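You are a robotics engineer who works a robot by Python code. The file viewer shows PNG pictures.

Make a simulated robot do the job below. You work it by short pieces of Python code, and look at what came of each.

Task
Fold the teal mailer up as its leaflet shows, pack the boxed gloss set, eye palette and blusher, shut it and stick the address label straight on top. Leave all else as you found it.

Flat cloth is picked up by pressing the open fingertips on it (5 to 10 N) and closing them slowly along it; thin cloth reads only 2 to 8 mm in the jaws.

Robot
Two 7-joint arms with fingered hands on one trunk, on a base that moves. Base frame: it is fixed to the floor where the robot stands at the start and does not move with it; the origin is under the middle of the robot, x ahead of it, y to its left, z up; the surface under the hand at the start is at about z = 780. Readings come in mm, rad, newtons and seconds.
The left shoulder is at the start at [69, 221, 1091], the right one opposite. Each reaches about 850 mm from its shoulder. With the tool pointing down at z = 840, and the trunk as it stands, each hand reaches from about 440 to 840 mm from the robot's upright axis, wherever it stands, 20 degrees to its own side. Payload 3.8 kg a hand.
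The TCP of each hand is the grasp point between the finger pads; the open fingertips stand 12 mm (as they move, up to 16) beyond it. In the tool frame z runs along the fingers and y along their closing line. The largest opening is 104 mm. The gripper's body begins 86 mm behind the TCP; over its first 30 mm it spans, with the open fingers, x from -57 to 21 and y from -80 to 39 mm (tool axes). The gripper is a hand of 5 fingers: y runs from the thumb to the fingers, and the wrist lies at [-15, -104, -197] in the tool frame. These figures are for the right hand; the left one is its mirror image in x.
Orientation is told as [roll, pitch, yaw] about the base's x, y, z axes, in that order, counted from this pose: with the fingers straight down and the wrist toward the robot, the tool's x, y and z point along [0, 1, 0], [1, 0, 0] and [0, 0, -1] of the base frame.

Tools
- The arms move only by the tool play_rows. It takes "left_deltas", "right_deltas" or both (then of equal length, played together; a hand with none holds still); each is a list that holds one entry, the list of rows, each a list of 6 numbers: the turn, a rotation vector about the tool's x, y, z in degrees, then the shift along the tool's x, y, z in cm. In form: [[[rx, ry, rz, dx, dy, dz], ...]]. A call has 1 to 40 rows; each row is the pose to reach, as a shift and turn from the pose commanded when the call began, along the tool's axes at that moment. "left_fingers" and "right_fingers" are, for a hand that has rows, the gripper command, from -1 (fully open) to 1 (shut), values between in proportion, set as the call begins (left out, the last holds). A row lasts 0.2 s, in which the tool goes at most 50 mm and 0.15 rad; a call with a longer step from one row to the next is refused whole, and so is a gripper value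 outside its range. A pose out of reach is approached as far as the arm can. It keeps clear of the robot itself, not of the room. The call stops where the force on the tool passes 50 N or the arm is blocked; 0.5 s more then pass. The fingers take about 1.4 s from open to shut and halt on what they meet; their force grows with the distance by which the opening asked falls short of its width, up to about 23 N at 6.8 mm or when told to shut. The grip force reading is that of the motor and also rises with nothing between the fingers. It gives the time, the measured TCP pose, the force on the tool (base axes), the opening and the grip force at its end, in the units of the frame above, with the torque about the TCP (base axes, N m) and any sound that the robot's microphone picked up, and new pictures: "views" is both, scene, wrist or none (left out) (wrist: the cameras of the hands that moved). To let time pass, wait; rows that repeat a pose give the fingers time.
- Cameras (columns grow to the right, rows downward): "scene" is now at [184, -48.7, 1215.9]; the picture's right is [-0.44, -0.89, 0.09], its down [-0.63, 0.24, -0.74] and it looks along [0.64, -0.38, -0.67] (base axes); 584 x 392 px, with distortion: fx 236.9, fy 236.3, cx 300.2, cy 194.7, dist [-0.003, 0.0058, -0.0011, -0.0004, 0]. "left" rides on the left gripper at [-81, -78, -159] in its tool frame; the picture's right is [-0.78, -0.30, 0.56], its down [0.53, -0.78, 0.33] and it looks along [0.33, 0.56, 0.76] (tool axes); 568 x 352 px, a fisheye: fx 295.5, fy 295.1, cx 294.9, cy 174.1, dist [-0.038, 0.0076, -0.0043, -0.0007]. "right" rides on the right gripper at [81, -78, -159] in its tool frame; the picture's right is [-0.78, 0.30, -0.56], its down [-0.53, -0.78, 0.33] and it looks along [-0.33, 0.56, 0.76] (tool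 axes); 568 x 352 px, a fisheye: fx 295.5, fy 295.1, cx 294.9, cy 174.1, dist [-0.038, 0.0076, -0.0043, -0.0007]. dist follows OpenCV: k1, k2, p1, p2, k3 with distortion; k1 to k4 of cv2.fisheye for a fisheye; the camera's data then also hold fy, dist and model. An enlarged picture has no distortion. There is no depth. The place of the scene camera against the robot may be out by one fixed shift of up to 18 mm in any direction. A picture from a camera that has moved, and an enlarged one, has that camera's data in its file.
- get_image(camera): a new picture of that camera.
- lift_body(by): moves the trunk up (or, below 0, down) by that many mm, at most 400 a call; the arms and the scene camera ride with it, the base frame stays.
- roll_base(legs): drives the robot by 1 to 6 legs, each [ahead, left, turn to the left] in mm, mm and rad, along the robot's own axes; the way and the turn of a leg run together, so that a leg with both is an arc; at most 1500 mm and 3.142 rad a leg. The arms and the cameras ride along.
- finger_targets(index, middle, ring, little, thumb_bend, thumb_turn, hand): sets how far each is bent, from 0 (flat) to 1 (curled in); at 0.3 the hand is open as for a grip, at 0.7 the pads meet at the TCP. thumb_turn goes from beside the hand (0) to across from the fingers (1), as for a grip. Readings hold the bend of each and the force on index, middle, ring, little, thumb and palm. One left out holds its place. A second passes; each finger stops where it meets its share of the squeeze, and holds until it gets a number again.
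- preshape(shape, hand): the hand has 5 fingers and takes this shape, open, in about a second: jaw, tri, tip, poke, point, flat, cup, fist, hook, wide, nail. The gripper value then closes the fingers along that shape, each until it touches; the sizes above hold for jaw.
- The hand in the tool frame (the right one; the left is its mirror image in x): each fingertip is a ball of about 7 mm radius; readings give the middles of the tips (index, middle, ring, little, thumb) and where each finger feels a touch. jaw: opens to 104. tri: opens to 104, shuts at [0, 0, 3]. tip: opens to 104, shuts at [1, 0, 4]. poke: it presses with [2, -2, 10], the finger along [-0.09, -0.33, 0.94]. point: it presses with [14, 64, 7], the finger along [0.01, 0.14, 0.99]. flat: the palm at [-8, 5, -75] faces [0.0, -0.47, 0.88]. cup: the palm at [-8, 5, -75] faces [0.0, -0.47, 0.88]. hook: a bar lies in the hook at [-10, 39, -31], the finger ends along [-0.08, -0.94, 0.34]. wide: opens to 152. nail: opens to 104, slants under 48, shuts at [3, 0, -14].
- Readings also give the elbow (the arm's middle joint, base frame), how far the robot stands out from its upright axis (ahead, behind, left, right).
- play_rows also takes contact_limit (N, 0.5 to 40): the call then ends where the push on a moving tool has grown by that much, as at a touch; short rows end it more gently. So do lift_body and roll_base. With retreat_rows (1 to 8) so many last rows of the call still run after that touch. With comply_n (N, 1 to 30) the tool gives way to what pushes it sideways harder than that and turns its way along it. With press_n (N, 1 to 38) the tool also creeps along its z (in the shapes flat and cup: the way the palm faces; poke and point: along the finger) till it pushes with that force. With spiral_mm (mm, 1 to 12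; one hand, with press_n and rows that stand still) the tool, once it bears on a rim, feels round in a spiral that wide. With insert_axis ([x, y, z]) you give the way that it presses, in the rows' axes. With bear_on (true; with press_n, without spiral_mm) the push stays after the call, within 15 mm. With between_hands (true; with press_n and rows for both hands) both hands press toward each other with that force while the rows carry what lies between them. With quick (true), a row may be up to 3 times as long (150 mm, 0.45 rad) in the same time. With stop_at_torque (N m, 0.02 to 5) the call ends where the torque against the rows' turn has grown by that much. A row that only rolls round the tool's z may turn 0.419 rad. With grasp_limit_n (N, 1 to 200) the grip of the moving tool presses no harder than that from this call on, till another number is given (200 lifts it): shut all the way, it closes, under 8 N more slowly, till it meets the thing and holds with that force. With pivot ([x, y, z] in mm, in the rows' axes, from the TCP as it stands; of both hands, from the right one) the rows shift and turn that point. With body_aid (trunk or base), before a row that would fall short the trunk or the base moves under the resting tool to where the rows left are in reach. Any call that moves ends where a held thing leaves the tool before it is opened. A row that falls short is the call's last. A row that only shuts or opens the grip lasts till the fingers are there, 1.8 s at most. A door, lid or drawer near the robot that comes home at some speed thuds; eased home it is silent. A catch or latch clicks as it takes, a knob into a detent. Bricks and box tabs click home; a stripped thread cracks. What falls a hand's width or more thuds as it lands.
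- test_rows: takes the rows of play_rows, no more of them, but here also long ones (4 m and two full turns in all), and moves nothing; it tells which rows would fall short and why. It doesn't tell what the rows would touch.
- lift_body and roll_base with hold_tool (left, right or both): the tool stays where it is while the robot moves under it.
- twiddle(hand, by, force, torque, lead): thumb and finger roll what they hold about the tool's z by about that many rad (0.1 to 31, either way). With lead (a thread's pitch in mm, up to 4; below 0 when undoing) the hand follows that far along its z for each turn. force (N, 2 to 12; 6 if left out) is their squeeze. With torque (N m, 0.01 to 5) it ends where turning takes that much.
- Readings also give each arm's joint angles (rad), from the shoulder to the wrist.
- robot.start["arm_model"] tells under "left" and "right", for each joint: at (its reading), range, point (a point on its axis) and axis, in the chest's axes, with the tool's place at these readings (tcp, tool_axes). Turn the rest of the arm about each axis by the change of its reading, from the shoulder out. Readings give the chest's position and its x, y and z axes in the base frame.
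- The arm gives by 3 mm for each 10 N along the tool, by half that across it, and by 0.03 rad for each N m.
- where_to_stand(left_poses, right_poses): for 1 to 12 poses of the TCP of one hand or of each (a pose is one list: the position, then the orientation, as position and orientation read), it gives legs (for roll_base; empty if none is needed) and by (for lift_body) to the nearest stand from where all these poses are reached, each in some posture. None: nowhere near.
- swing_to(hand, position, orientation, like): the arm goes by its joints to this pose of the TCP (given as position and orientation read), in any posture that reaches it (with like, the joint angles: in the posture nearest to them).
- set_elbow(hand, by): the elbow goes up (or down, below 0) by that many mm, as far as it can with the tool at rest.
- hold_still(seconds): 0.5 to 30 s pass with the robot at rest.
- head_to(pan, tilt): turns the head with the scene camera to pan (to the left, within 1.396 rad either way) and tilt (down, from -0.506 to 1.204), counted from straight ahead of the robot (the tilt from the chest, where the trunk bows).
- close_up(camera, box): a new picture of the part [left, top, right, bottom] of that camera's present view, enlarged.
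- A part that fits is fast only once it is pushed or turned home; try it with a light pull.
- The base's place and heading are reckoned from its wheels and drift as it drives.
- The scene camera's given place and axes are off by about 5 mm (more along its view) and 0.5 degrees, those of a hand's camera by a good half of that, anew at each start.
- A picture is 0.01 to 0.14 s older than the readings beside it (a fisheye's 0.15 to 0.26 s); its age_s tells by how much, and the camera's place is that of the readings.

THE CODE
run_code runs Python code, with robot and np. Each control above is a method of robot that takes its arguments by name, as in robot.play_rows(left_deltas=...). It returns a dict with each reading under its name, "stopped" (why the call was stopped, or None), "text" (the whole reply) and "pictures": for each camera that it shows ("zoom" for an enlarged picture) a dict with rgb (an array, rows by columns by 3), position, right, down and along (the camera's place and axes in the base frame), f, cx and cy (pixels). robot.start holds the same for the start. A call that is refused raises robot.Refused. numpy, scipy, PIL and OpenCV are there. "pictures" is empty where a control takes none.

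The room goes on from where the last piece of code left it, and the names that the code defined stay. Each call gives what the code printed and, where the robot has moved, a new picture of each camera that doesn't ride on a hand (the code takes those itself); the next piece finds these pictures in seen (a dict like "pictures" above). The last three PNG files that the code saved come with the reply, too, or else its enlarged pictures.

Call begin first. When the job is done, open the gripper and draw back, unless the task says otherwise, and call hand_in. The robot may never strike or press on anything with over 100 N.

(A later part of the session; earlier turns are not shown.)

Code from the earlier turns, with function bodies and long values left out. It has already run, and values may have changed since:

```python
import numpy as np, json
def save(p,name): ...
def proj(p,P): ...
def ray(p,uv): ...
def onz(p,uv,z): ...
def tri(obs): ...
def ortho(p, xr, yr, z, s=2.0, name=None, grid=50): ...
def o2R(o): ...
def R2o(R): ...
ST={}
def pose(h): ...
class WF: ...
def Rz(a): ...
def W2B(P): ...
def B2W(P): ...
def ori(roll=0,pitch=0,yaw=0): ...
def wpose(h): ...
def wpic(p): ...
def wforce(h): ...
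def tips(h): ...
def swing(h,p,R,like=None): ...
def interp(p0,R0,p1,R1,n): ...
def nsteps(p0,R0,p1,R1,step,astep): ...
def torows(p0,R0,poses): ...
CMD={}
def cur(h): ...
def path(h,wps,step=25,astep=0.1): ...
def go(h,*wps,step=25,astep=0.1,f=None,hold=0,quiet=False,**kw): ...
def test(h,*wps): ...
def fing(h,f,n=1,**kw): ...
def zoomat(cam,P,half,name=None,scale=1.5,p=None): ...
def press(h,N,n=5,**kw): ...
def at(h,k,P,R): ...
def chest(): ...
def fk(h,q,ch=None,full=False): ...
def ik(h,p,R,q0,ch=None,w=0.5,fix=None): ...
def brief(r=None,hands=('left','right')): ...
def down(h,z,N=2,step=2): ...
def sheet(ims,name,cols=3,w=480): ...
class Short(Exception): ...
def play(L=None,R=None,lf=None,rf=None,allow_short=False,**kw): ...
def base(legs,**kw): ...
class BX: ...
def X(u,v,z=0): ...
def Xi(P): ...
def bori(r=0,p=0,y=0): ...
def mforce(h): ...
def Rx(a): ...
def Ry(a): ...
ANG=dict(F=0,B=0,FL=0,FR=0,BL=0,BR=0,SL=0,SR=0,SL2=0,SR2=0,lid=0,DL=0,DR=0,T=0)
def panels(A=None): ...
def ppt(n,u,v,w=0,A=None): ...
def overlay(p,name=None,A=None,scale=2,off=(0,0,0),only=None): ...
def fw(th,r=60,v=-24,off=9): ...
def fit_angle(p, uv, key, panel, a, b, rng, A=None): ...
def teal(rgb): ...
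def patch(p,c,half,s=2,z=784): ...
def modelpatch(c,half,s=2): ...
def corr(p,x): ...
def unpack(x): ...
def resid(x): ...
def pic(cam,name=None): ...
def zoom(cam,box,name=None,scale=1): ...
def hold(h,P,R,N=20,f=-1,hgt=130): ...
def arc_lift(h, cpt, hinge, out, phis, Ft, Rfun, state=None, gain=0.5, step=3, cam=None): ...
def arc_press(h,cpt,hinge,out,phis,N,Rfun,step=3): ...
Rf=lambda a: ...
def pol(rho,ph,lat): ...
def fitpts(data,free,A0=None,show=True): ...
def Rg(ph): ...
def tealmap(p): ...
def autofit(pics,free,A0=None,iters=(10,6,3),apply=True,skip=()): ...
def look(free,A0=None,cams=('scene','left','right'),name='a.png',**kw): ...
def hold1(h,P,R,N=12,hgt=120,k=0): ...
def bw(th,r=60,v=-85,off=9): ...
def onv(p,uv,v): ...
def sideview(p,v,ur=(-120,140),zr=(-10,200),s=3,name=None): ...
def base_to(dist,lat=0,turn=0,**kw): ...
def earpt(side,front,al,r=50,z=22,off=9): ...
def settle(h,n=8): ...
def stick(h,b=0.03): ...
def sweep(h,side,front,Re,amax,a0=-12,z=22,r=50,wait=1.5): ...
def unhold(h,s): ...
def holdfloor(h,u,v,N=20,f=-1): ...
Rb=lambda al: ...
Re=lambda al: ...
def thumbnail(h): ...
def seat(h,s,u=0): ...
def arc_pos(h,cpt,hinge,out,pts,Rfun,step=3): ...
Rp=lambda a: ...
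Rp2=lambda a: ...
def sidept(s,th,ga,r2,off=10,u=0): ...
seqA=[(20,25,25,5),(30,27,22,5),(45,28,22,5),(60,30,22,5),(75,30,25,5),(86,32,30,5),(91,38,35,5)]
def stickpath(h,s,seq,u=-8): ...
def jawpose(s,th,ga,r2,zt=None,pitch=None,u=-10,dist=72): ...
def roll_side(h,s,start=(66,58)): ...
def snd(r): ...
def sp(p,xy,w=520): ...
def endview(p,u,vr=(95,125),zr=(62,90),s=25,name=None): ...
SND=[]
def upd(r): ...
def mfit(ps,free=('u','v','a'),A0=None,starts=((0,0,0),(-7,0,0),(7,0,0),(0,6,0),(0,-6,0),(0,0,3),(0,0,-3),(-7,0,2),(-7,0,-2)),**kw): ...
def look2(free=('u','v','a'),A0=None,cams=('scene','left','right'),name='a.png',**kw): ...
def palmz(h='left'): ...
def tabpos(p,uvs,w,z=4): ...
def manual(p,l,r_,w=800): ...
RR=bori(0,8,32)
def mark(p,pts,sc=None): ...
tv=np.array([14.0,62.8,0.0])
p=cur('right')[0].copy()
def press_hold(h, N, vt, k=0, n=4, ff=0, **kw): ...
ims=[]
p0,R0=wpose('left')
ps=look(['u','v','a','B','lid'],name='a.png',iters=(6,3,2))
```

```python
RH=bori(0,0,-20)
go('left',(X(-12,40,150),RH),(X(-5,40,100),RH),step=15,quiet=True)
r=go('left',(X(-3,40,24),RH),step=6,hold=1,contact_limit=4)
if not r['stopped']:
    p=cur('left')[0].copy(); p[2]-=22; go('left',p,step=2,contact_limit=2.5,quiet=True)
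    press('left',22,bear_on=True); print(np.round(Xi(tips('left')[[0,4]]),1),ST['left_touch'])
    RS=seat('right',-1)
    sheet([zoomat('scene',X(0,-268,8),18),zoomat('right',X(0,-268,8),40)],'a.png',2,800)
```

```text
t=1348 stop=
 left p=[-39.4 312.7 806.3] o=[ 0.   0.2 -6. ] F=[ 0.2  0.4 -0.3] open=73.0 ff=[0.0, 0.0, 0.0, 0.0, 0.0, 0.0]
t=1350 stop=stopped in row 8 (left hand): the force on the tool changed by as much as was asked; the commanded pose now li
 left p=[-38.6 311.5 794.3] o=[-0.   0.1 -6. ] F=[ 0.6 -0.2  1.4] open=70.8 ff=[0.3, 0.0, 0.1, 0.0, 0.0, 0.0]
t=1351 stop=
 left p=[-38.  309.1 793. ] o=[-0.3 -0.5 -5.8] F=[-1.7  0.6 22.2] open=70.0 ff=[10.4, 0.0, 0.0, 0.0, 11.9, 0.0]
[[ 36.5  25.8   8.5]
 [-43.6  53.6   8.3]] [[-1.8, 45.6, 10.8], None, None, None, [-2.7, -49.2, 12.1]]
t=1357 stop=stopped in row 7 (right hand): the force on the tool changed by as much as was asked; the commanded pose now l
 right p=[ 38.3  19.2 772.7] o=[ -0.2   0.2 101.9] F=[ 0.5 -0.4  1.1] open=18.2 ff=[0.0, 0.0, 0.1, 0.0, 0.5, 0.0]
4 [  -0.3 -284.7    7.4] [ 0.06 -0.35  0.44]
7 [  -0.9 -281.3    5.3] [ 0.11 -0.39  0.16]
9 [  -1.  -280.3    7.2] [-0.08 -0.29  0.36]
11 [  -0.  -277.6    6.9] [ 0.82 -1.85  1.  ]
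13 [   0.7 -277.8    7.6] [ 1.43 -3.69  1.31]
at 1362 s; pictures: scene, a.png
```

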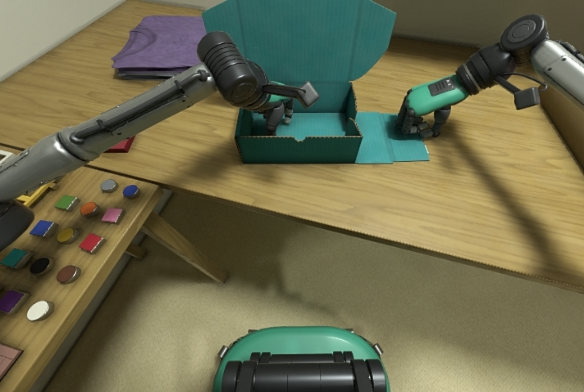

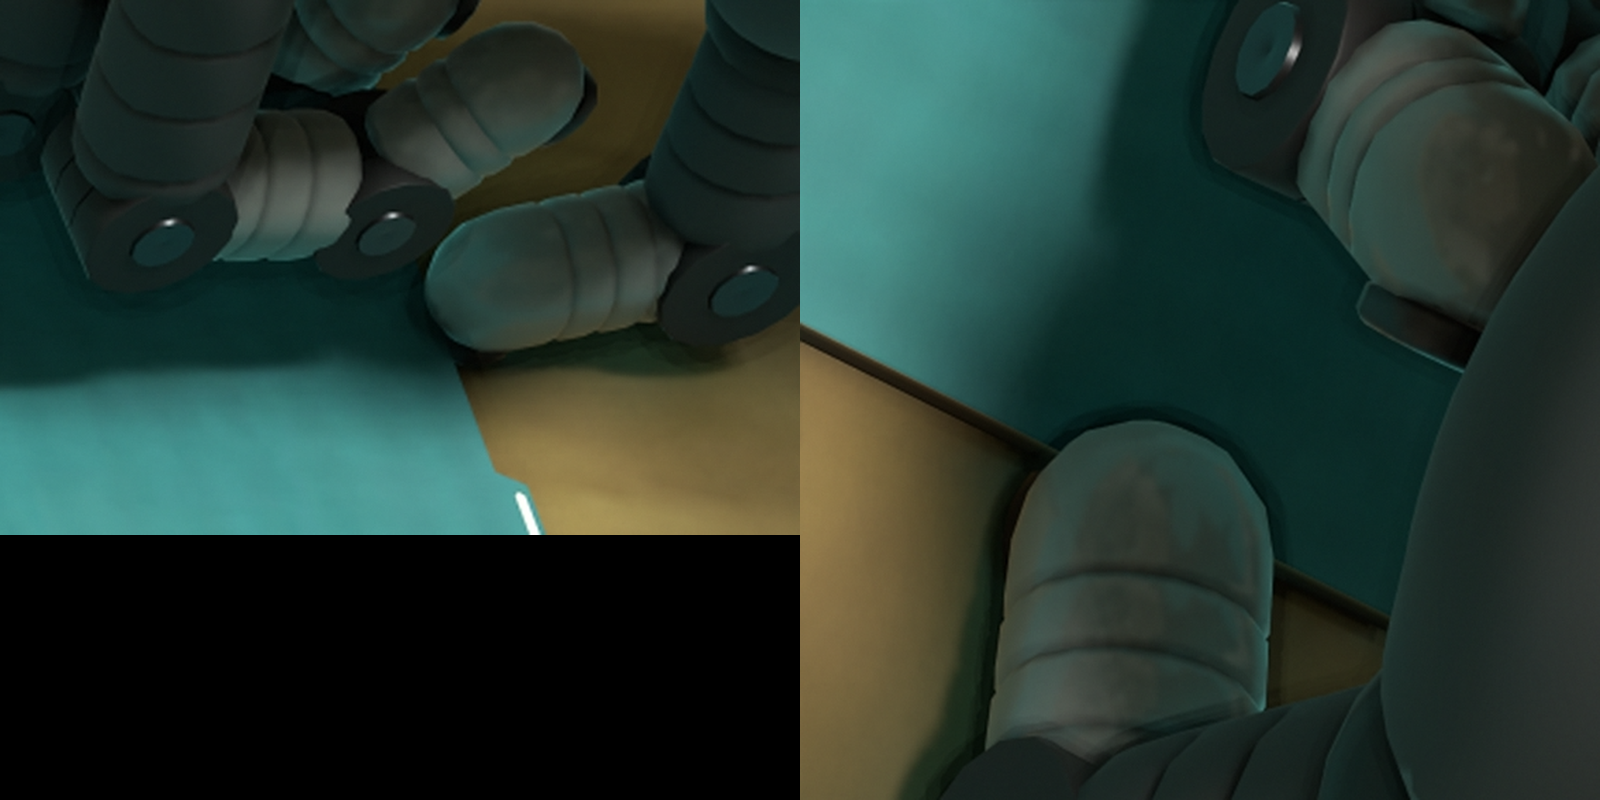

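```python
outR=Rz(BX.a)@np.array([0,-1.,0]); hingeR=X(0,-114,2.8); cptR=np.array([2.2,-22,-9.2])
Rp=lambda a: bori(0,max(0,0.75*(a-4)),88)
p0,R0=wpose('right'); print(np.round(Xi(p0+R0@cptR),1),ST['right_touch'])
ok=arc_press('right',cptR,hingeR,outR,[2.5,6,11,15],6,Rp,step=2.5)
sheet([zoomat('scene',X(0,-250,35),30),zoomat('right',X(0,-262,40),50)],'a.png',2,800)
```

```text
[  -0.4 -271.9    1.8] [None, None, None, None, [0.3, -22.1, -8.5]]
2.5 rho 156.4 phi 1.5 lat 2.5 Fr 4.7 Ft 0.4 [0.0, 0.1, 0.1, 0.0, 6.1, 0.1] [[-0.8, -23.0, -6.4]]
6 rho 156.7 phi 6.1 lat 0.1 Fr 5.9 Ft 0.1 [0.0, 0.0, 0.1, 0.0, 6.0, 0.0] [[-2.3, -22.8, -6.6]]
11 rho 154.8 phi 11.0 lat 0.9 Fr 4.9 Ft 0.4 [0.1, 0.1, 0.1, 0.0, 5.2, 0.0] [[-2.1, -22.9, -6.5]]
15 rho 154.3 phi 15.1 lat 2.0 Fr 4.6 Ft 0.5 [0.2, 0.0, 0.0, 0.1, 5.2, 0.0] [[-1.1, -22.8, -5.9]]
at 1368 s; pictures: scene, a.png
```

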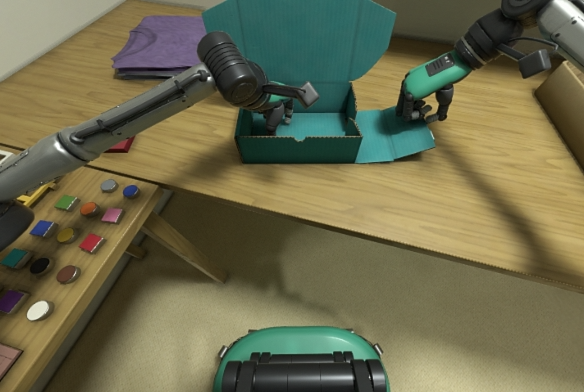

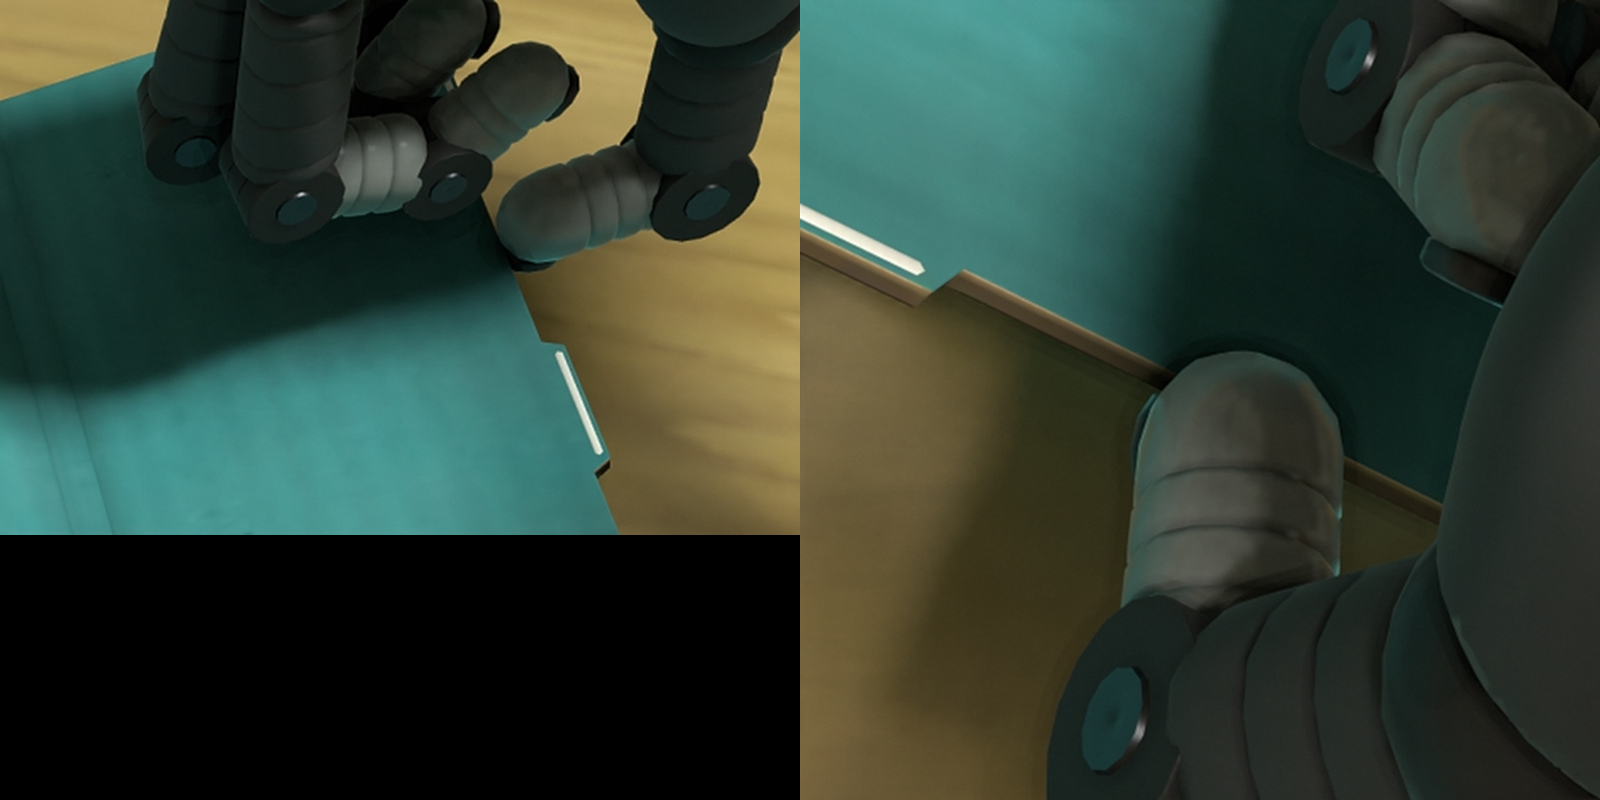

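```python
CMD.pop('right',None)
off=0.5
for ph,rho in [(19,150.5),(23,147.5),(28,145),(34,143),(41,141.5),(48,141)]:
    ok=arc_pos('right',cptR,hingeR,outR,[(ph,rho+off)],Rp)
    e=outR*np.cos(np.radians(ph))+np.array([0,0,1])*np.sin(np.radians(ph)); fr=mforce('right')@e
    if not ok: break
    if fr>7: off+=1.0
    if fr<2.5: off-=1.0
print(off)
sheet([zoomat('scene',X(0,-190,70),45),zoomat('right',X(0,-200,100),80)],'a.png',2,800)
```

```text
19 151.0 Fr 4.9 Ft 0.0 4.7 [-1.2, -23.2, -5.4] [2.2, -28.2, -13.8]
23 148.0 Fr 1.0 Ft 0.3 0.0 [-1.2, -23.2, -5.4] [1.7, -27.2, -15.0]
lost
0.5
at 1370 s; pictures: scene, a.png
```

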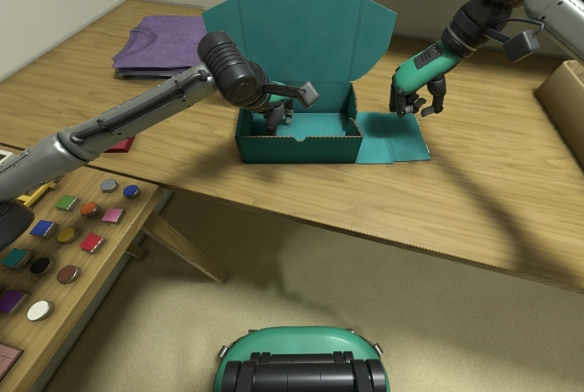

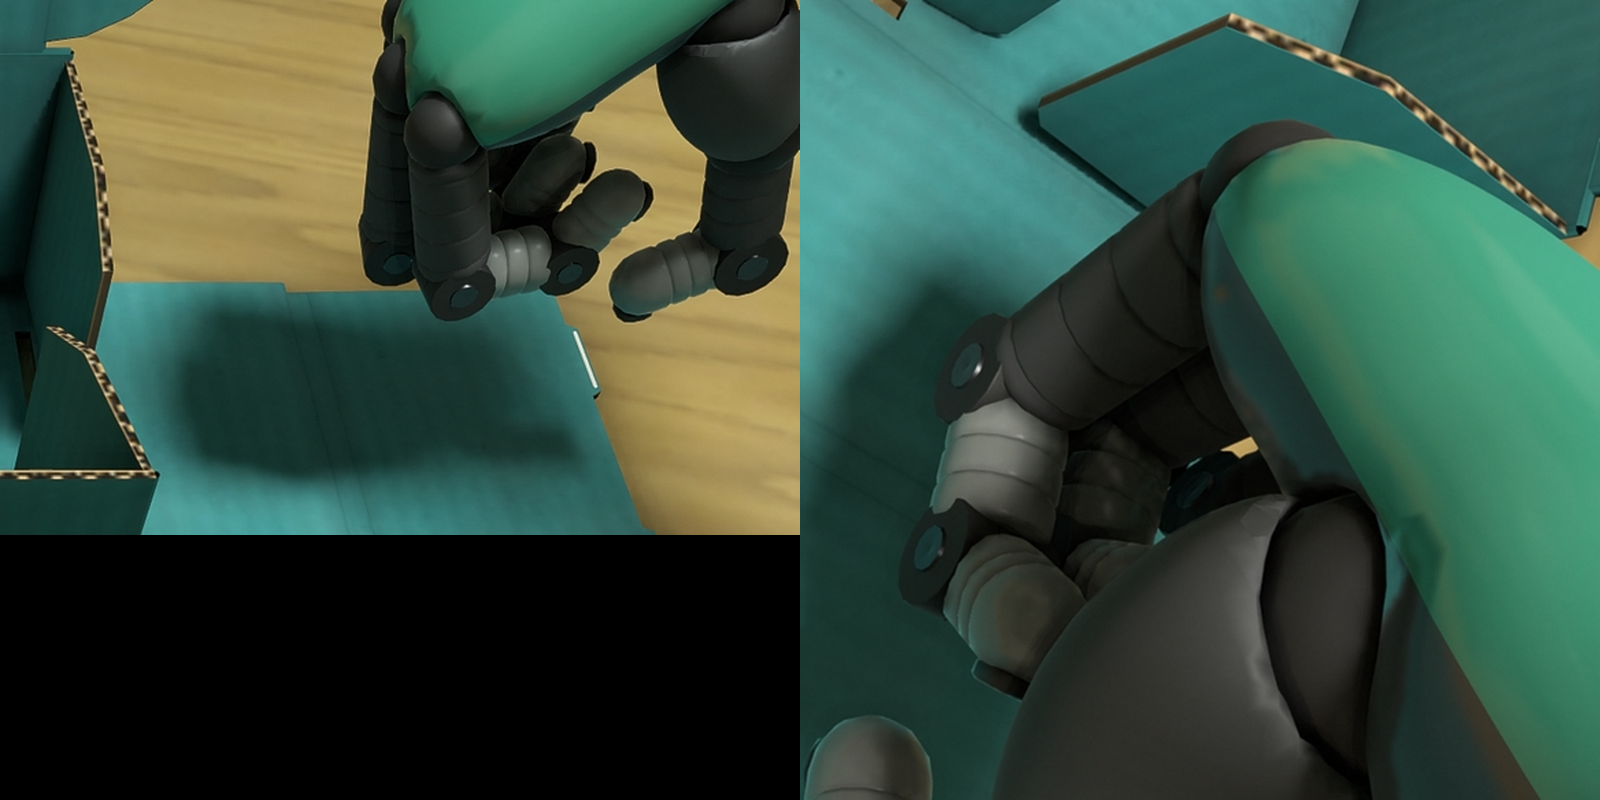

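```python
CMD.pop('right',None)
go('right',at('right',4,X(0,-295,60),bori(0,5,88)),step=8,quiet=True)
RS=seat('right',-1)
p0,R0=wpose('right'); print(np.round(Xi(p0+R0@cptR),1),ST['right_touch'][4])
sheet([zoomat('scene',X(-30,-268,8),18),zoomat('right',X(-20,-268,8),40)],'a.png',2,800)
```

```text
t=1376 stop=stopped in row 7 (right hand): the force on the tool changed by as much as was asked; the commanded pose now l
 right p=[ 39.6  16.8 771.7] o=[ -0.2   0.4 102.1] F=[-0.4  0.7  1.4] open=17.9 ff=[0.1, 0.0, 0.0, 0.1, 0.7, 0.0]
4 [   0.3 -284.6    7.1] [ 0.2  -0.03  0.48]
7 [   0.3 -281.9    5.9] [-0.08 -0.24  0.66]
9 [-2.000e-01 -2.812e+02  5.900e+00] [-0.22 -0.16  0.29]
11 [ 1.000e-01 -2.803e+02  6.800e+00] [ 0.58 -1.04  0.63]
13 [  -0.9 -277.1    7.1] [ 1.27 -2.73  1.06]
15 [  -1.2 -278.1    7.1] [ 1.91 -4.97  1.17]
[  -1.  -271.4    0.7] [1.7, -22.3, -10.0]
at 1382 s; pictures: scene, a.png
```

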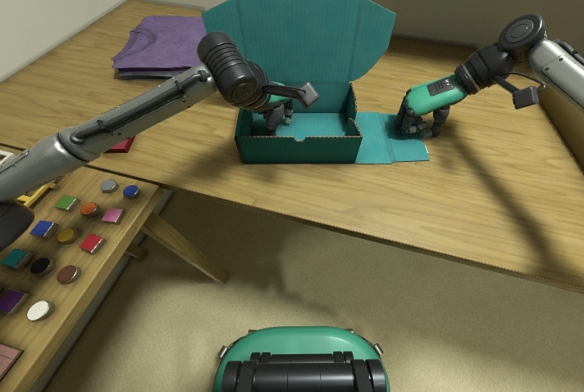

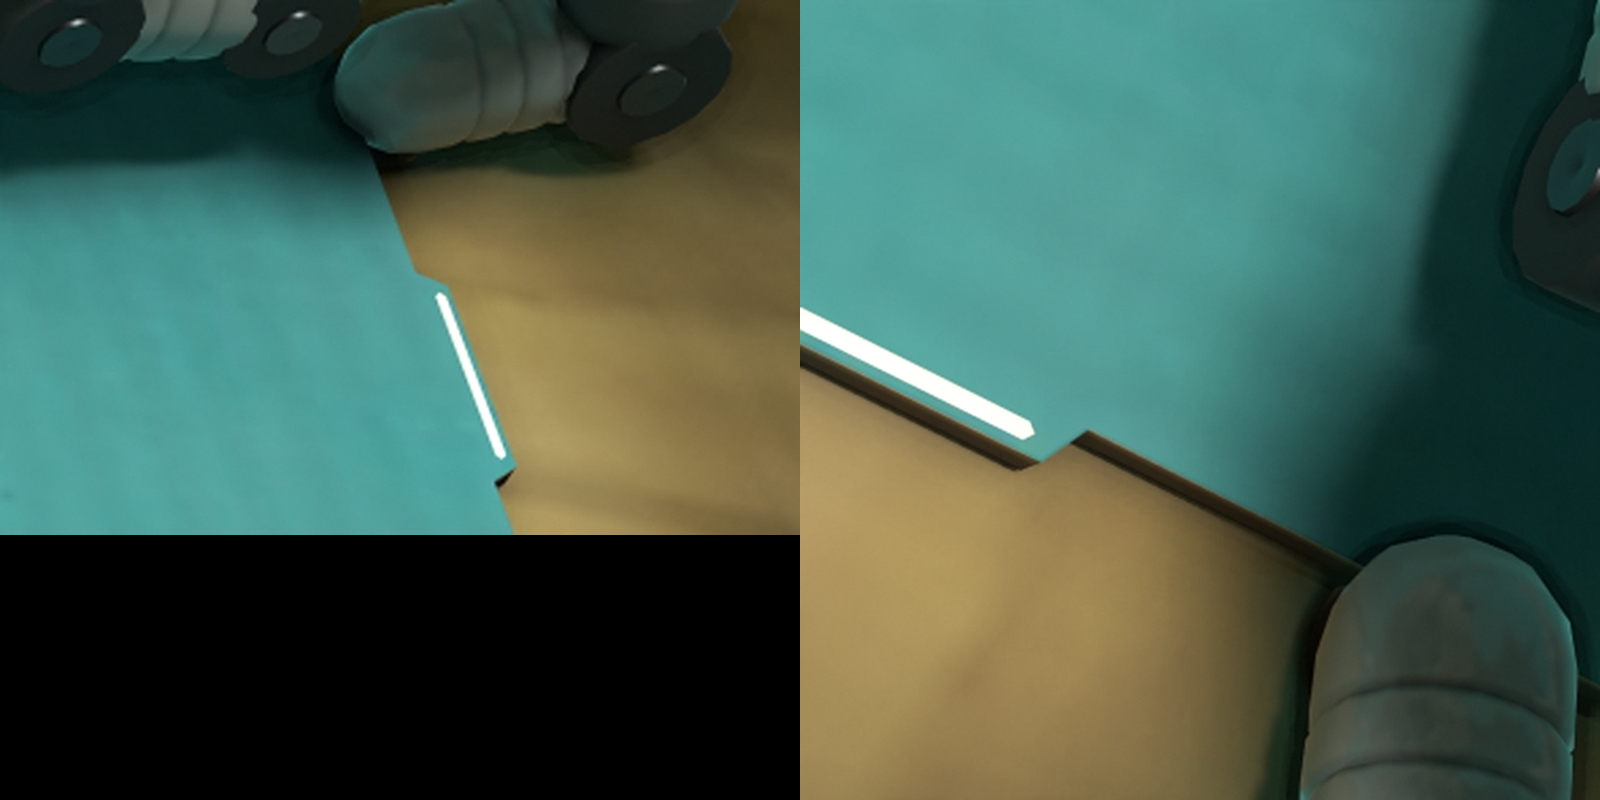

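```python
ok=arc_press('right',cptR,hingeR,outR,[5,11,15],7,Rp,step=3)
if ok:
    CMD.pop('right',None); p0,R0=wpose('right'); c=p0+R0@cptR-hingeR; rho0=np.hypot(c@outR,c[2]); off=min(0,rho0-154.5)-1.5; print(off)
    for ph,rho in [(19,150.5),(23,147.5),(28,145),(34,143),(41,141.5),(48,141)]:
        ok=arc_pos('right',cptR,hingeR,outR,[(ph,rho+off)],Rp)
        if not ok: break
sheet([zoomat('scene',X(0,-220,60),45),zoomat('right',X(0,-220,80),80)],'a.png',2,800)
```

```text
5 rho 156.5 phi 4.6 lat 1.8 Fr 5.9 Ft -0.4 [0.1, 0.0, 0.2, 0.0, 6.6, 0.0] [[3.3, -23.3, -9.9]]
11 rho 152.5 phi 11.6 lat 1.4 Fr 5.1 Ft -0.1 [0.0, 0.0, 0.0, 0.0, 6.5, 0.0] [[3.4, -23.2, -10.2]]
15 rho 149.6 phi 15.1 lat 1.0 Fr 4.5 Ft -0.1 [0.0, 0.1, 0.0, 0.1, 6.2, 0.1] [[4.2, -22.8, -9.5]]
-6.3817619862984145
19 144.11823801370159 Fr 6.8 Ft -1.0 8.4 [4.2, -23.0, -9.9] [2.2, -28.3, -13.7]
23 141.11823801370159 Fr 5.1 Ft -0.4 6.9 [3.9, -22.7, -9.7] [2.2, -28.3, -13.7]
28 138.61823801370159 Fr 2.8 Ft 0.3 5.6 [4.1, -23.1, -8.9] [2.2, -28.3, -14.8]
34 136.61823801370159 Fr 1.9 Ft 0.4 4.5 [4.6, -22.3, -8.8] [1.9, -27.6, -14.7]
41 135.11823801370159 Fr 1.2 Ft 0.9 2.5 [6.5, -22.4, -9.3] [1.9, -27.6, -14.7]
48 134.61823801370159 Fr 0.6 Ft 1.4 1.0 [4.9, -22.1, -8.1] [1.9, -27.6, -14.7]
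at 1395 s; pictures: scene, a.png
```

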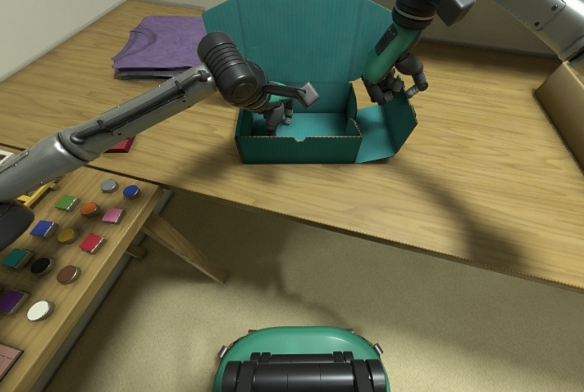

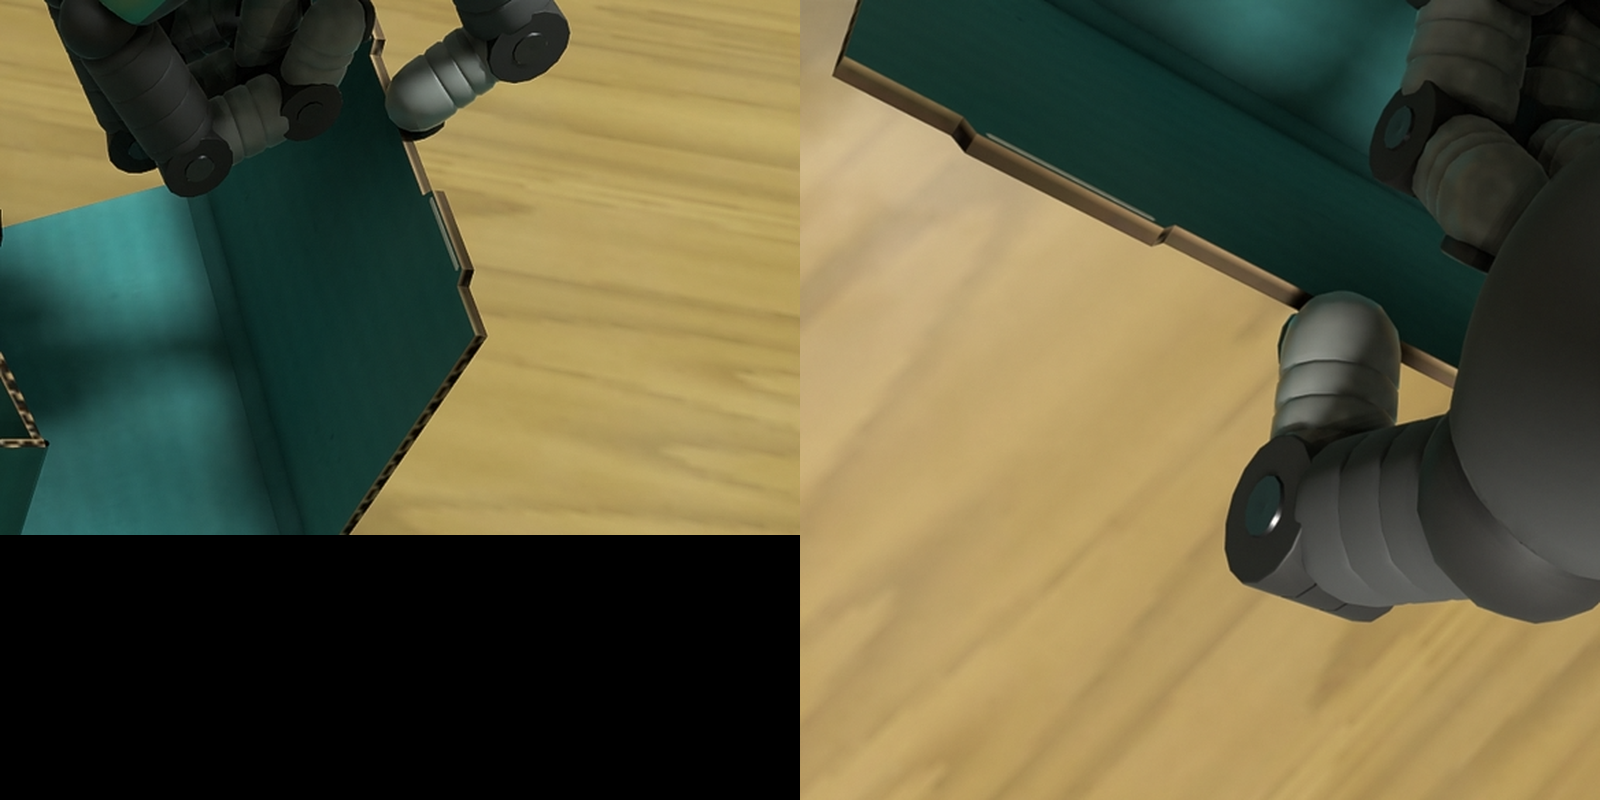

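```python
ok=arc_pos('right',cptR,hingeR,outR,[(54,132.5),(61,131),(68,130)],Rp)
if ok:
    ok=arc_pos('right',cptR,hingeR,outR,[(58,136),(48,143),(40,152)],Rp)
CMD.pop('right',None); p0,R0=wpose('right')
go('right',p0+outR*12+[0,0,25],step=6,quiet=True)
go('right',(X(-8,-350,150),bori(0,5,88)),step=15,quiet=True)
stick('right'); settle('right'); print(ST['right_fingertips'][0])
ps=look(['SR','SR2'],A0={'SR':15,'SR2':35},cams=('scene','right'),name='a.png',iters=(14,10,6,3))
```

```text
54 132.5 Fr 0.7 Ft 1.2 1.1 [3.0, -22.6, -8.1] [1.9, -27.6, -14.7]
61 131 Fr -0.2 Ft 0.3 0.0 [3.0, -22.6, -8.1] [1.9, -27.6, -14.7]
lost
stick [9.5, 83.0, -11.1]
[10.0, 80.8, -9.7]
fit {'SR': '2.5(0.9)', 'SR2': '32.4(1.7)'} n 168 med 0.62
at 1408 s; pictures: scene, a.png
```

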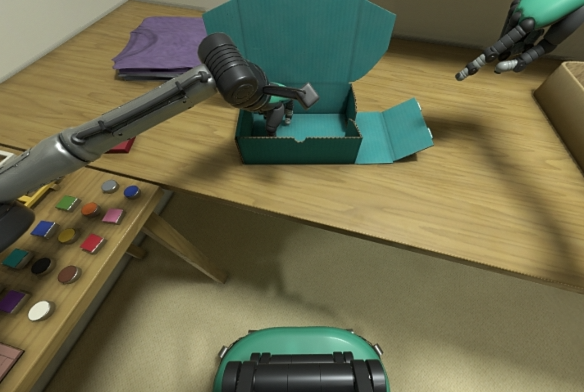

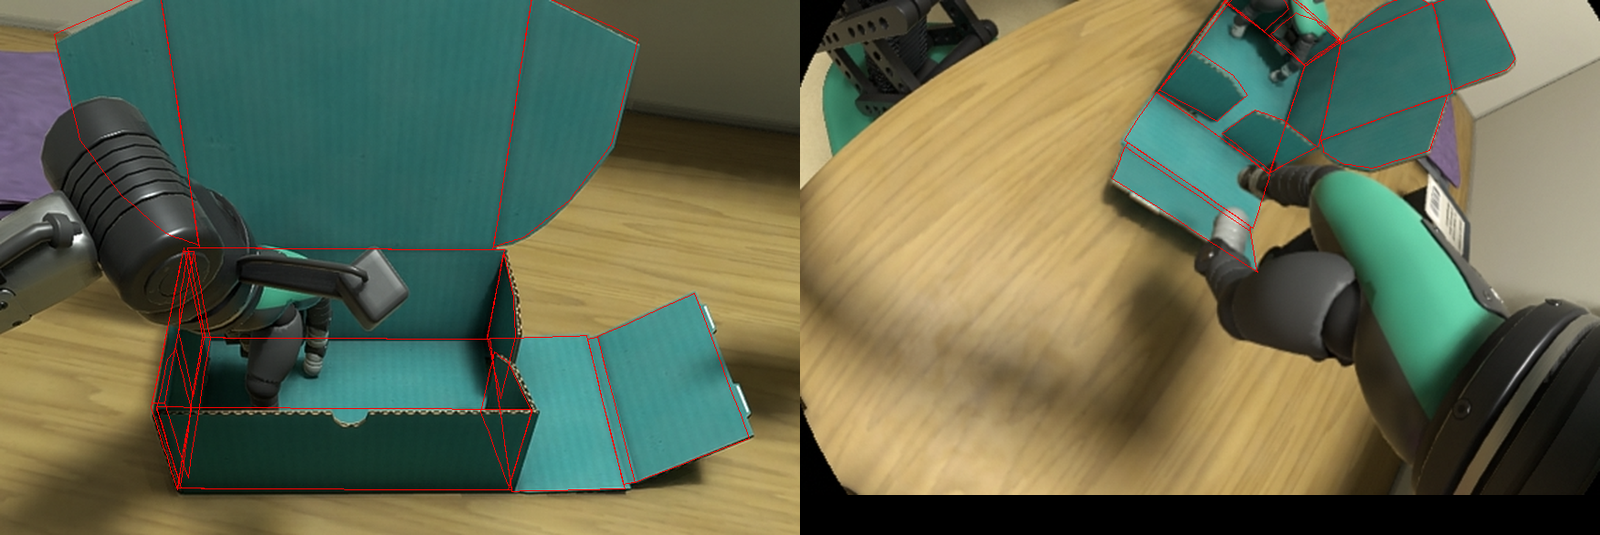

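```python
print(ST['right_bend'])
for i in range(2):
    upd(robot.finger_targets(index=0.03,hand='right')); settle('right'); print(ST['right_fingertips'][0],ST['right_bend'])
RS=bori(0,5,88)
go('right',at('right',0,X(-8,-300,100),RS),at('right',0,X(-8,-288,32),RS),step=10,hold=2)
print(np.round(Xi(tips('right')),0).tolist())
sheet([zoomat('scene',X(0,-260,30),40),zoomat('right',X(0,-260,30),80)],'a.png',2,800)
```

```text
[0.13, 1.0, 1.0, 1.0, 1.0, 0.87]
[9.8, 81.4, -9.4] [0.13, 1.0, 1.0, 1.0, 1.0, 0.87]
[10.6, 82.7, -10.3] [0.12, 1.0, 1.0, 1.0, 1.0, 0.87]
t=1420 stop=
 right p=[ 63.1 -89.6 810.6] o=[ -0.    5.2 102. ] F=[ 1.9 -0.   1. ] open=38.2 ff=[0.0, 0.0, 0.0, 0.0, 0.1, 0.0]
[[-8.0, -291.0, 31.0], [10.0, -374.0, 87.0], [24.0, -378.0, 91.0], [35.0, -378.0, 98.0], [-18.0, -339.0, 53.0]]
at 1420 s; pictures: scene, a.png
```

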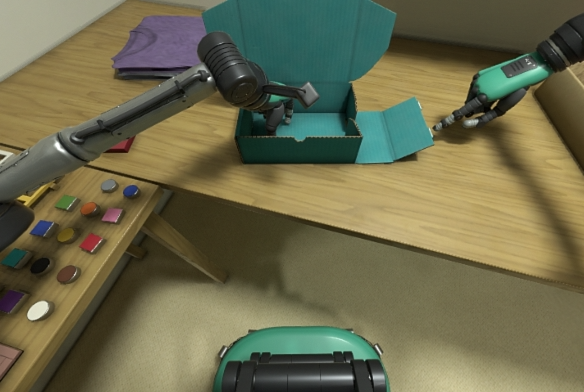

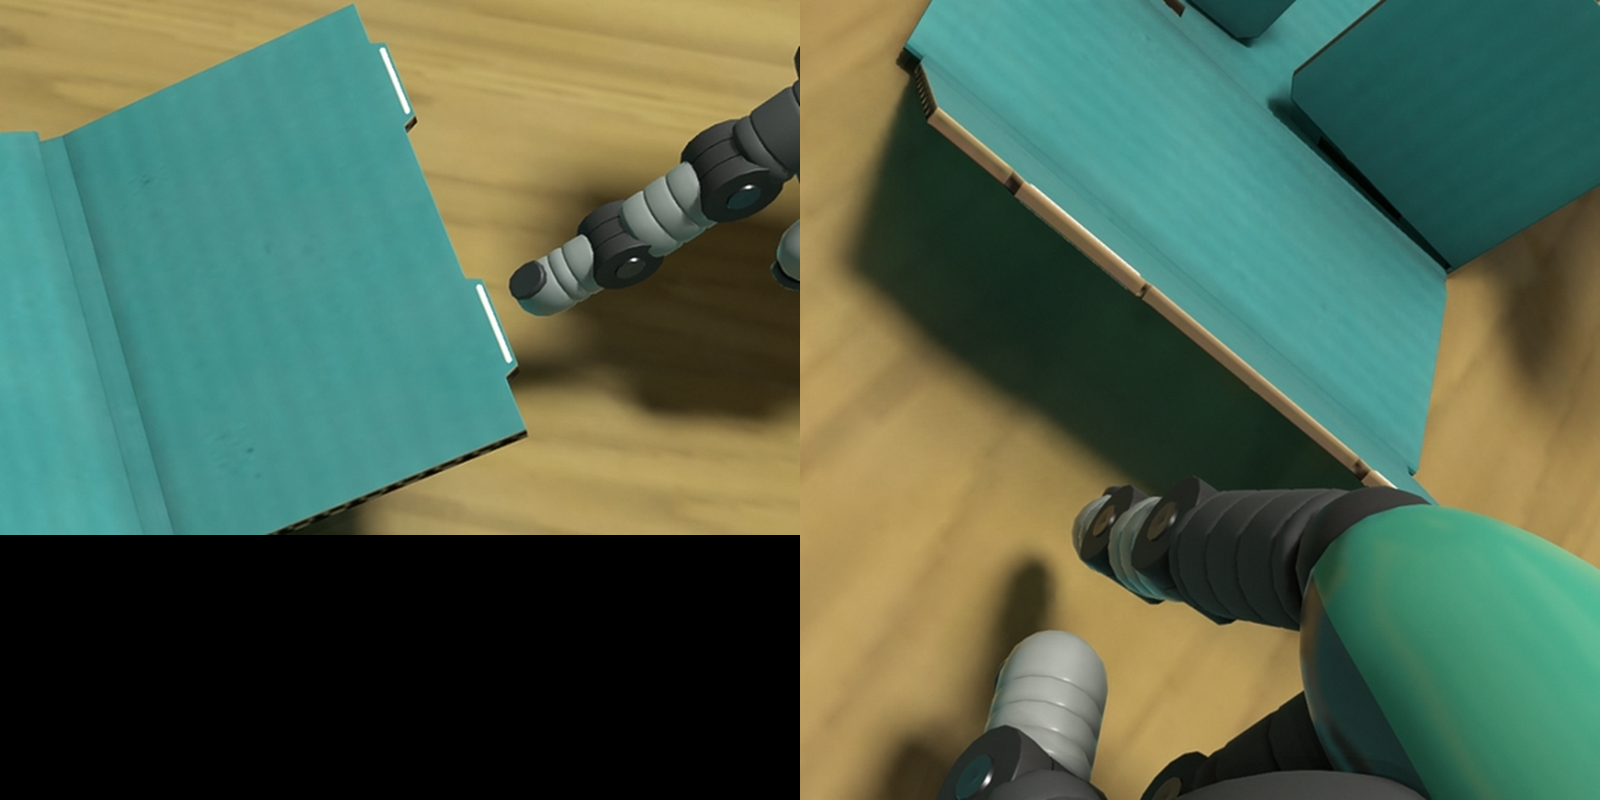

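```python
c=cur('right'); play(R=[c],grasp_limit_n=200); upd(robot.finger_targets(index=0.0,hand='right')); settle('right'); print(ST['right_fingertips'][0],ST['right_bend'])
TIP={'right':np.array(ST['right_fingertips'][0]),'left':np.array([-11.,94,-22.5])}
def stickpath(h,s,seq,u=-8):
    tip=TIP[h]; out=[]
    for th,ga,r2,pt in seq:
        R=bori(0,pt,-88*s); out.append((sidept(s,th,ga,r2,u=u)-R@tip,R))
    return out
for q in [(3,32,58,5),(10,30,42,5)]+seqA: print(q,np.round(Xi(sidept(-1,*q[:3]))))
wp=stickpath('right',-1,[(3,32,62,5),(10,32,45,5),(20,32,32,5),(30,32,26,5)]+seqA[2:])
for w in wp:
    r=go('right',w,step=5,astep=0.04,hold=1,quiet=True)
    print(np.round(Xi(tips('right')[0])),ST['right_wrist_force'],ST['right_finger forces'][0],ST['right_touch'][0],'L',ST['left_wrist_force'])
    if r['stopped'] or np.linalg.norm(ST['right_wrist_force'])>10: break
ps=look(['SR','SR2'],A0={'SR':88,'SR2':40},cams=('scene','right'),name='a.png',iters=(14,10,6,3))
```

```text
[11.7, 99.4, -27.1] [0.0, 1.0, 1.0, 1.0, 1.0, 0.87]
(3, 32, 58, 5) [   0. -250.   34.]
(10, 30, 42, 5) [  -0. -234.   39.]
(20, 25, 25, 5) [  -0. -216.   43.]
(30, 27, 22, 5) [   0. -206.   59.]
(45, 28, 22, 5) [  -0. -188.   81.]
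(60, 30, 22, 5) [   0. -164.   98.]
(75, 30, 25, 5) [  -0. -137.  110.]
(86, 32, 30, 5) [  -0. -112.  117.]
(91, 38, 35, 5) [  0. -96. 119.]
[  -7. -254.   38.] [0.3, 0.2, -0.2] 0.1 None L [0.2, -0.6, 21.1]
[  -7. -238.   41.] [0.5, 0.0, -0.5] 0.0 None L [1.0, 0.3, 22.1]
[  -8. -217.   57.] [-0.3, -1.1, -0.8] 1.0 [8.3, 110.3, -32.9] L [1.9, -0.5, 22.1]
[  -6. -206.   66.] [0.6, -1.2, -0.6] 1.2 [7.1, 106.8, -26.9] L [0.2, -0.7, 21.5]
[ -11. -198.   72.] [0.3, -0.1, -0.4] 1.1 [10.2, 98.3, -17.7] L [1.1, -0.3, 21.2]
[  -9. -167.   97.] [0.2, -1.3, -0.6] 1.3 [19.0, 105.8, -26.6] L [1.3, 0.1, 20.5]
[  -1. -138.  112.] [-0.1, -0.9, 0.4] 1.1 [8.5, 106.8, -28.5] L [1.9, -0.3, 20.7]
[ -15. -112.  122.] [0.5, -1.3, 1.3] 1.2 [17.2, 108.2, -30.6] L [2.1, -0.5, 19.8]
[ -7. -94. 122.] [0.2, -0.5, 0.8] 0.7 [9.0, 107.6, -29.0] L [1.2, -0.5, 20.5]
fit {'SR': '77.9(0.5)', 'SR2': '69.6(11.5)'} n 186 med 0.81
at 1439 s; pictures: scene, a.png
```

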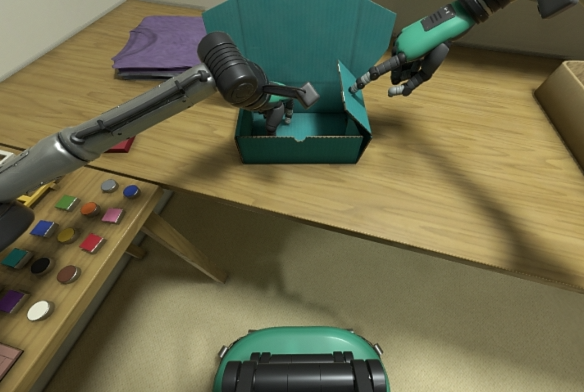

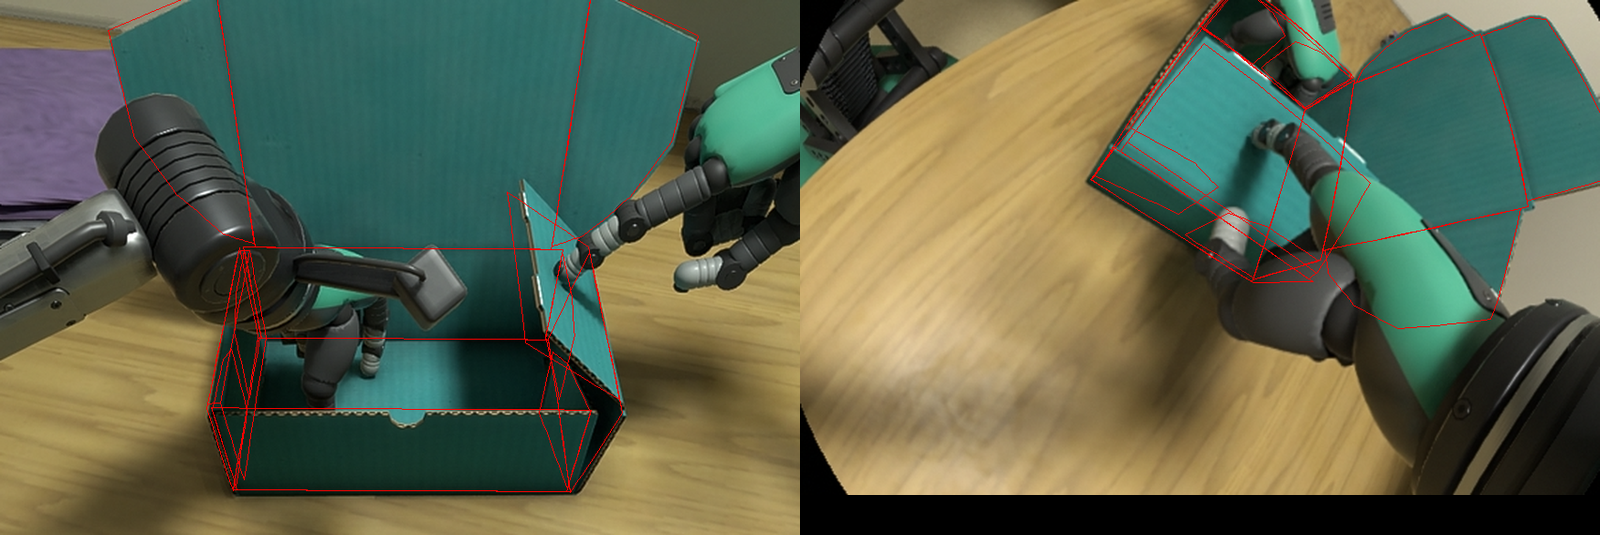

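```python
ims=[]
for i,w in enumerate(stickpath('right',-1,[(91,50,44,8),(91,65,49,12),(91,80,51,17),(91,95,51,22)])):
    r=go('right',w,step=4,astep=0.04,hold=1,quiet=True)
    print(np.round(Xi(tips('right')[0])),ST['right_wrist_force'],ST['right_finger forces'][0],ST['right_touch'][0],'L',ST['left_wrist_force'])
    ims.append(zoomat('scene',X(-40,-95,75),35))
    if r['stopped'] or np.linalg.norm(ST['right_wrist_force'])>10: break
sheet(ims,'a.png',2,800)
```

```text
[ -1. -79. 125.] [0.0, -0.4, -0.1] 0.5 [4.6, 106.5, -27.8] L [1.9, 0.0, 20.8]
[ -4. -65. 118.] [1.3, -0.8, 1.4] 1.1 [10.3, 106.3, -27.4] L [0.5, 0.5, 20.6]
[ -7. -64. 102.] [0.2, -1.6, 1.0] 1.4 [12.2, 99.1, -21.2] L [0.4, 0.1, 20.5]
[-15. -54.  94.] [0.0, 0.4, 1.4] 1.8 [18.9, 101.9, -25.5] L [1.6, -0.5, 20.6]
at 1446 s; pictures: scene, a.png
```

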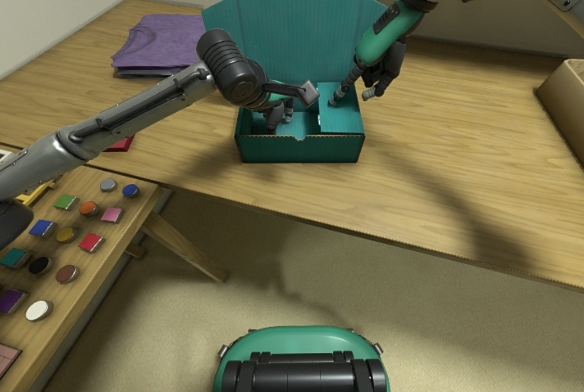

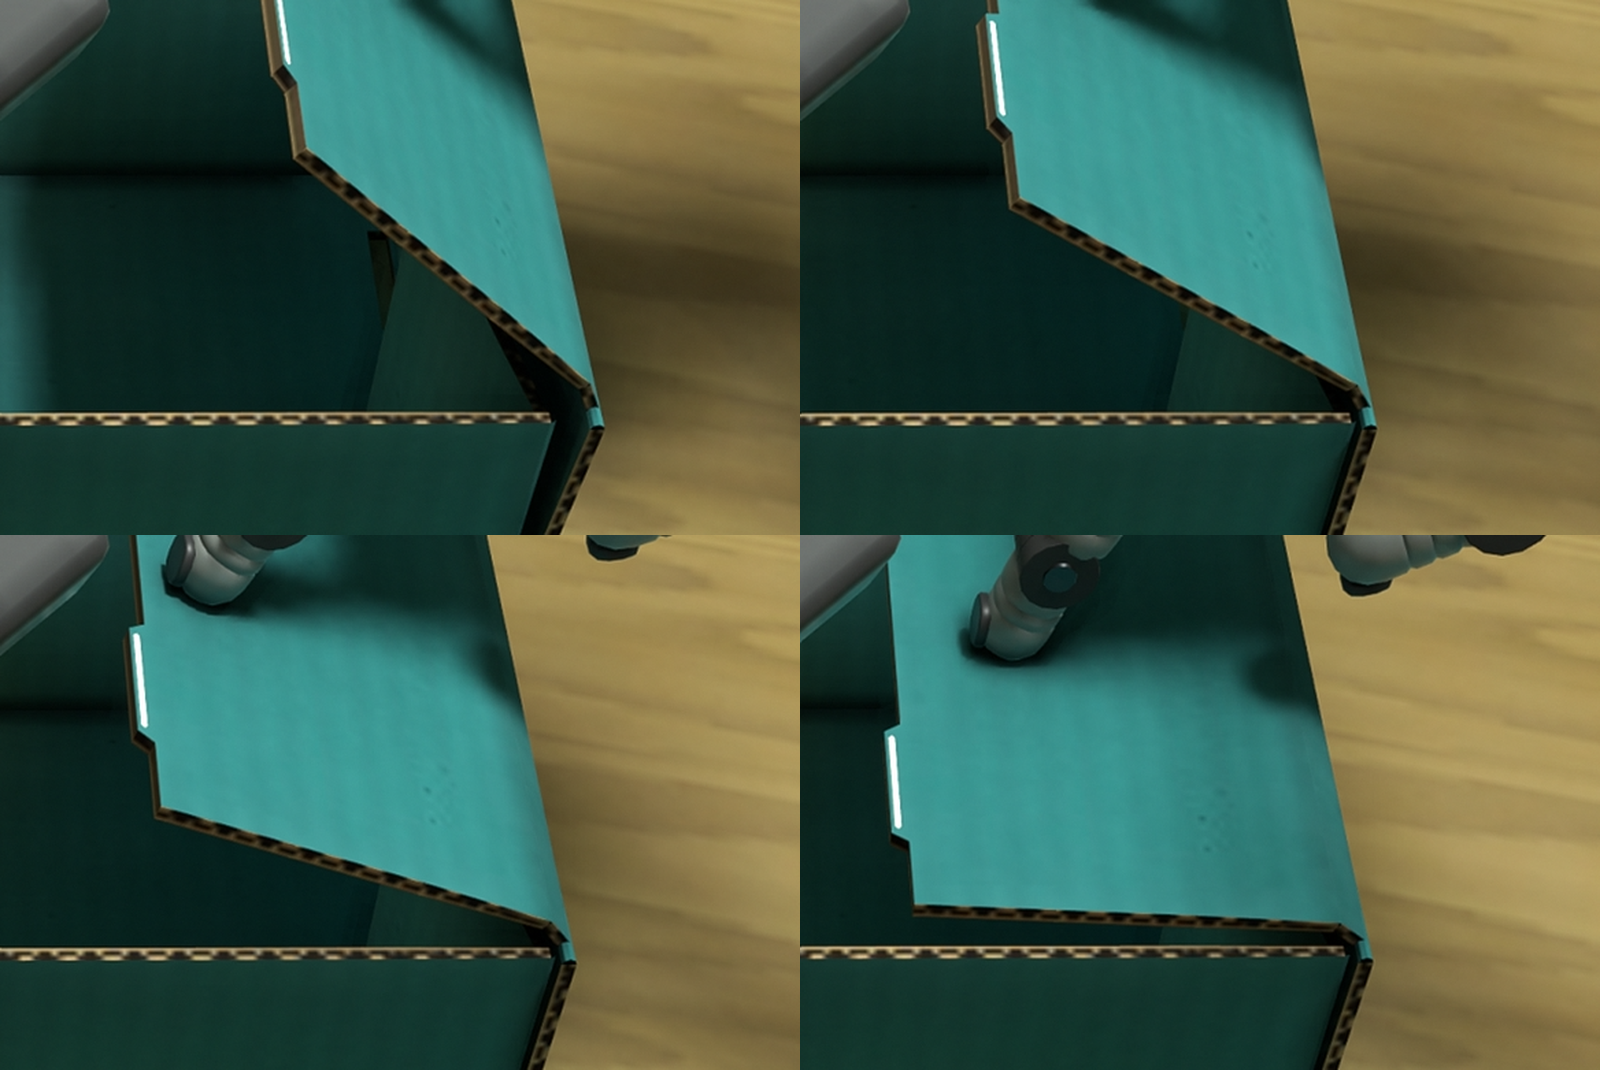

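```python
for w in stickpath('right',-1,[(91,107,50,27),(91,118,50,30)]):
    r=go('right',w,step=4,astep=0.04,hold=1,quiet=True)
    print(np.round(Xi(tips('right')[0])),ST['right_wrist_force'],ST['right_finger forces'][0],ST['right_touch'][0],'L',ST['left_wrist_force'])
a=zoomat('scene',X(-40,-95,75),35)
go('right',*stickpath('right',-1,[(91,90,48,22),(88,70,48,17),(75,62,48,15),(60,60,48,12),(48,58,48,12)]),step=8,quiet=True)
p0,R0=cur('right'); go('right',(X(-15,-230,190),bori(0,-10,88)),step=15,quiet=True)
upd(robot.preshape(shape='jaw',hand='right')); settle('right')
ps=look(['u','v','a','SR','SR2'],A0={'SR':68,'SR2':65},cams=('scene','right'),name=None,iters=(12,8,5,3))
sheet([a]+[overlay(p,None,None,1.5) for p in ps],'a.png',2,800)
```

```text
[ -2. -59.  79.] [0.2, 0.5, 2.2] 2.0 [5.6, 98.9, -20.0] L [1.3, -1.0, 21.5]
[ -2. -61.  67.] [1.4, -0.3, 2.3] 1.9 [5.7, 97.1, -19.4] L [1.0, 0.3, 21.4]
fit {'u': '-25.2(0.4)', 'v': '281.5(1.2)', 'a': '11.6(0.2)', 'SR': '56.4(1.6)', 'SR2': '77.7(2.2)'} n 159 med 0.92
at 1457 s; pictures: scene, a.png
```

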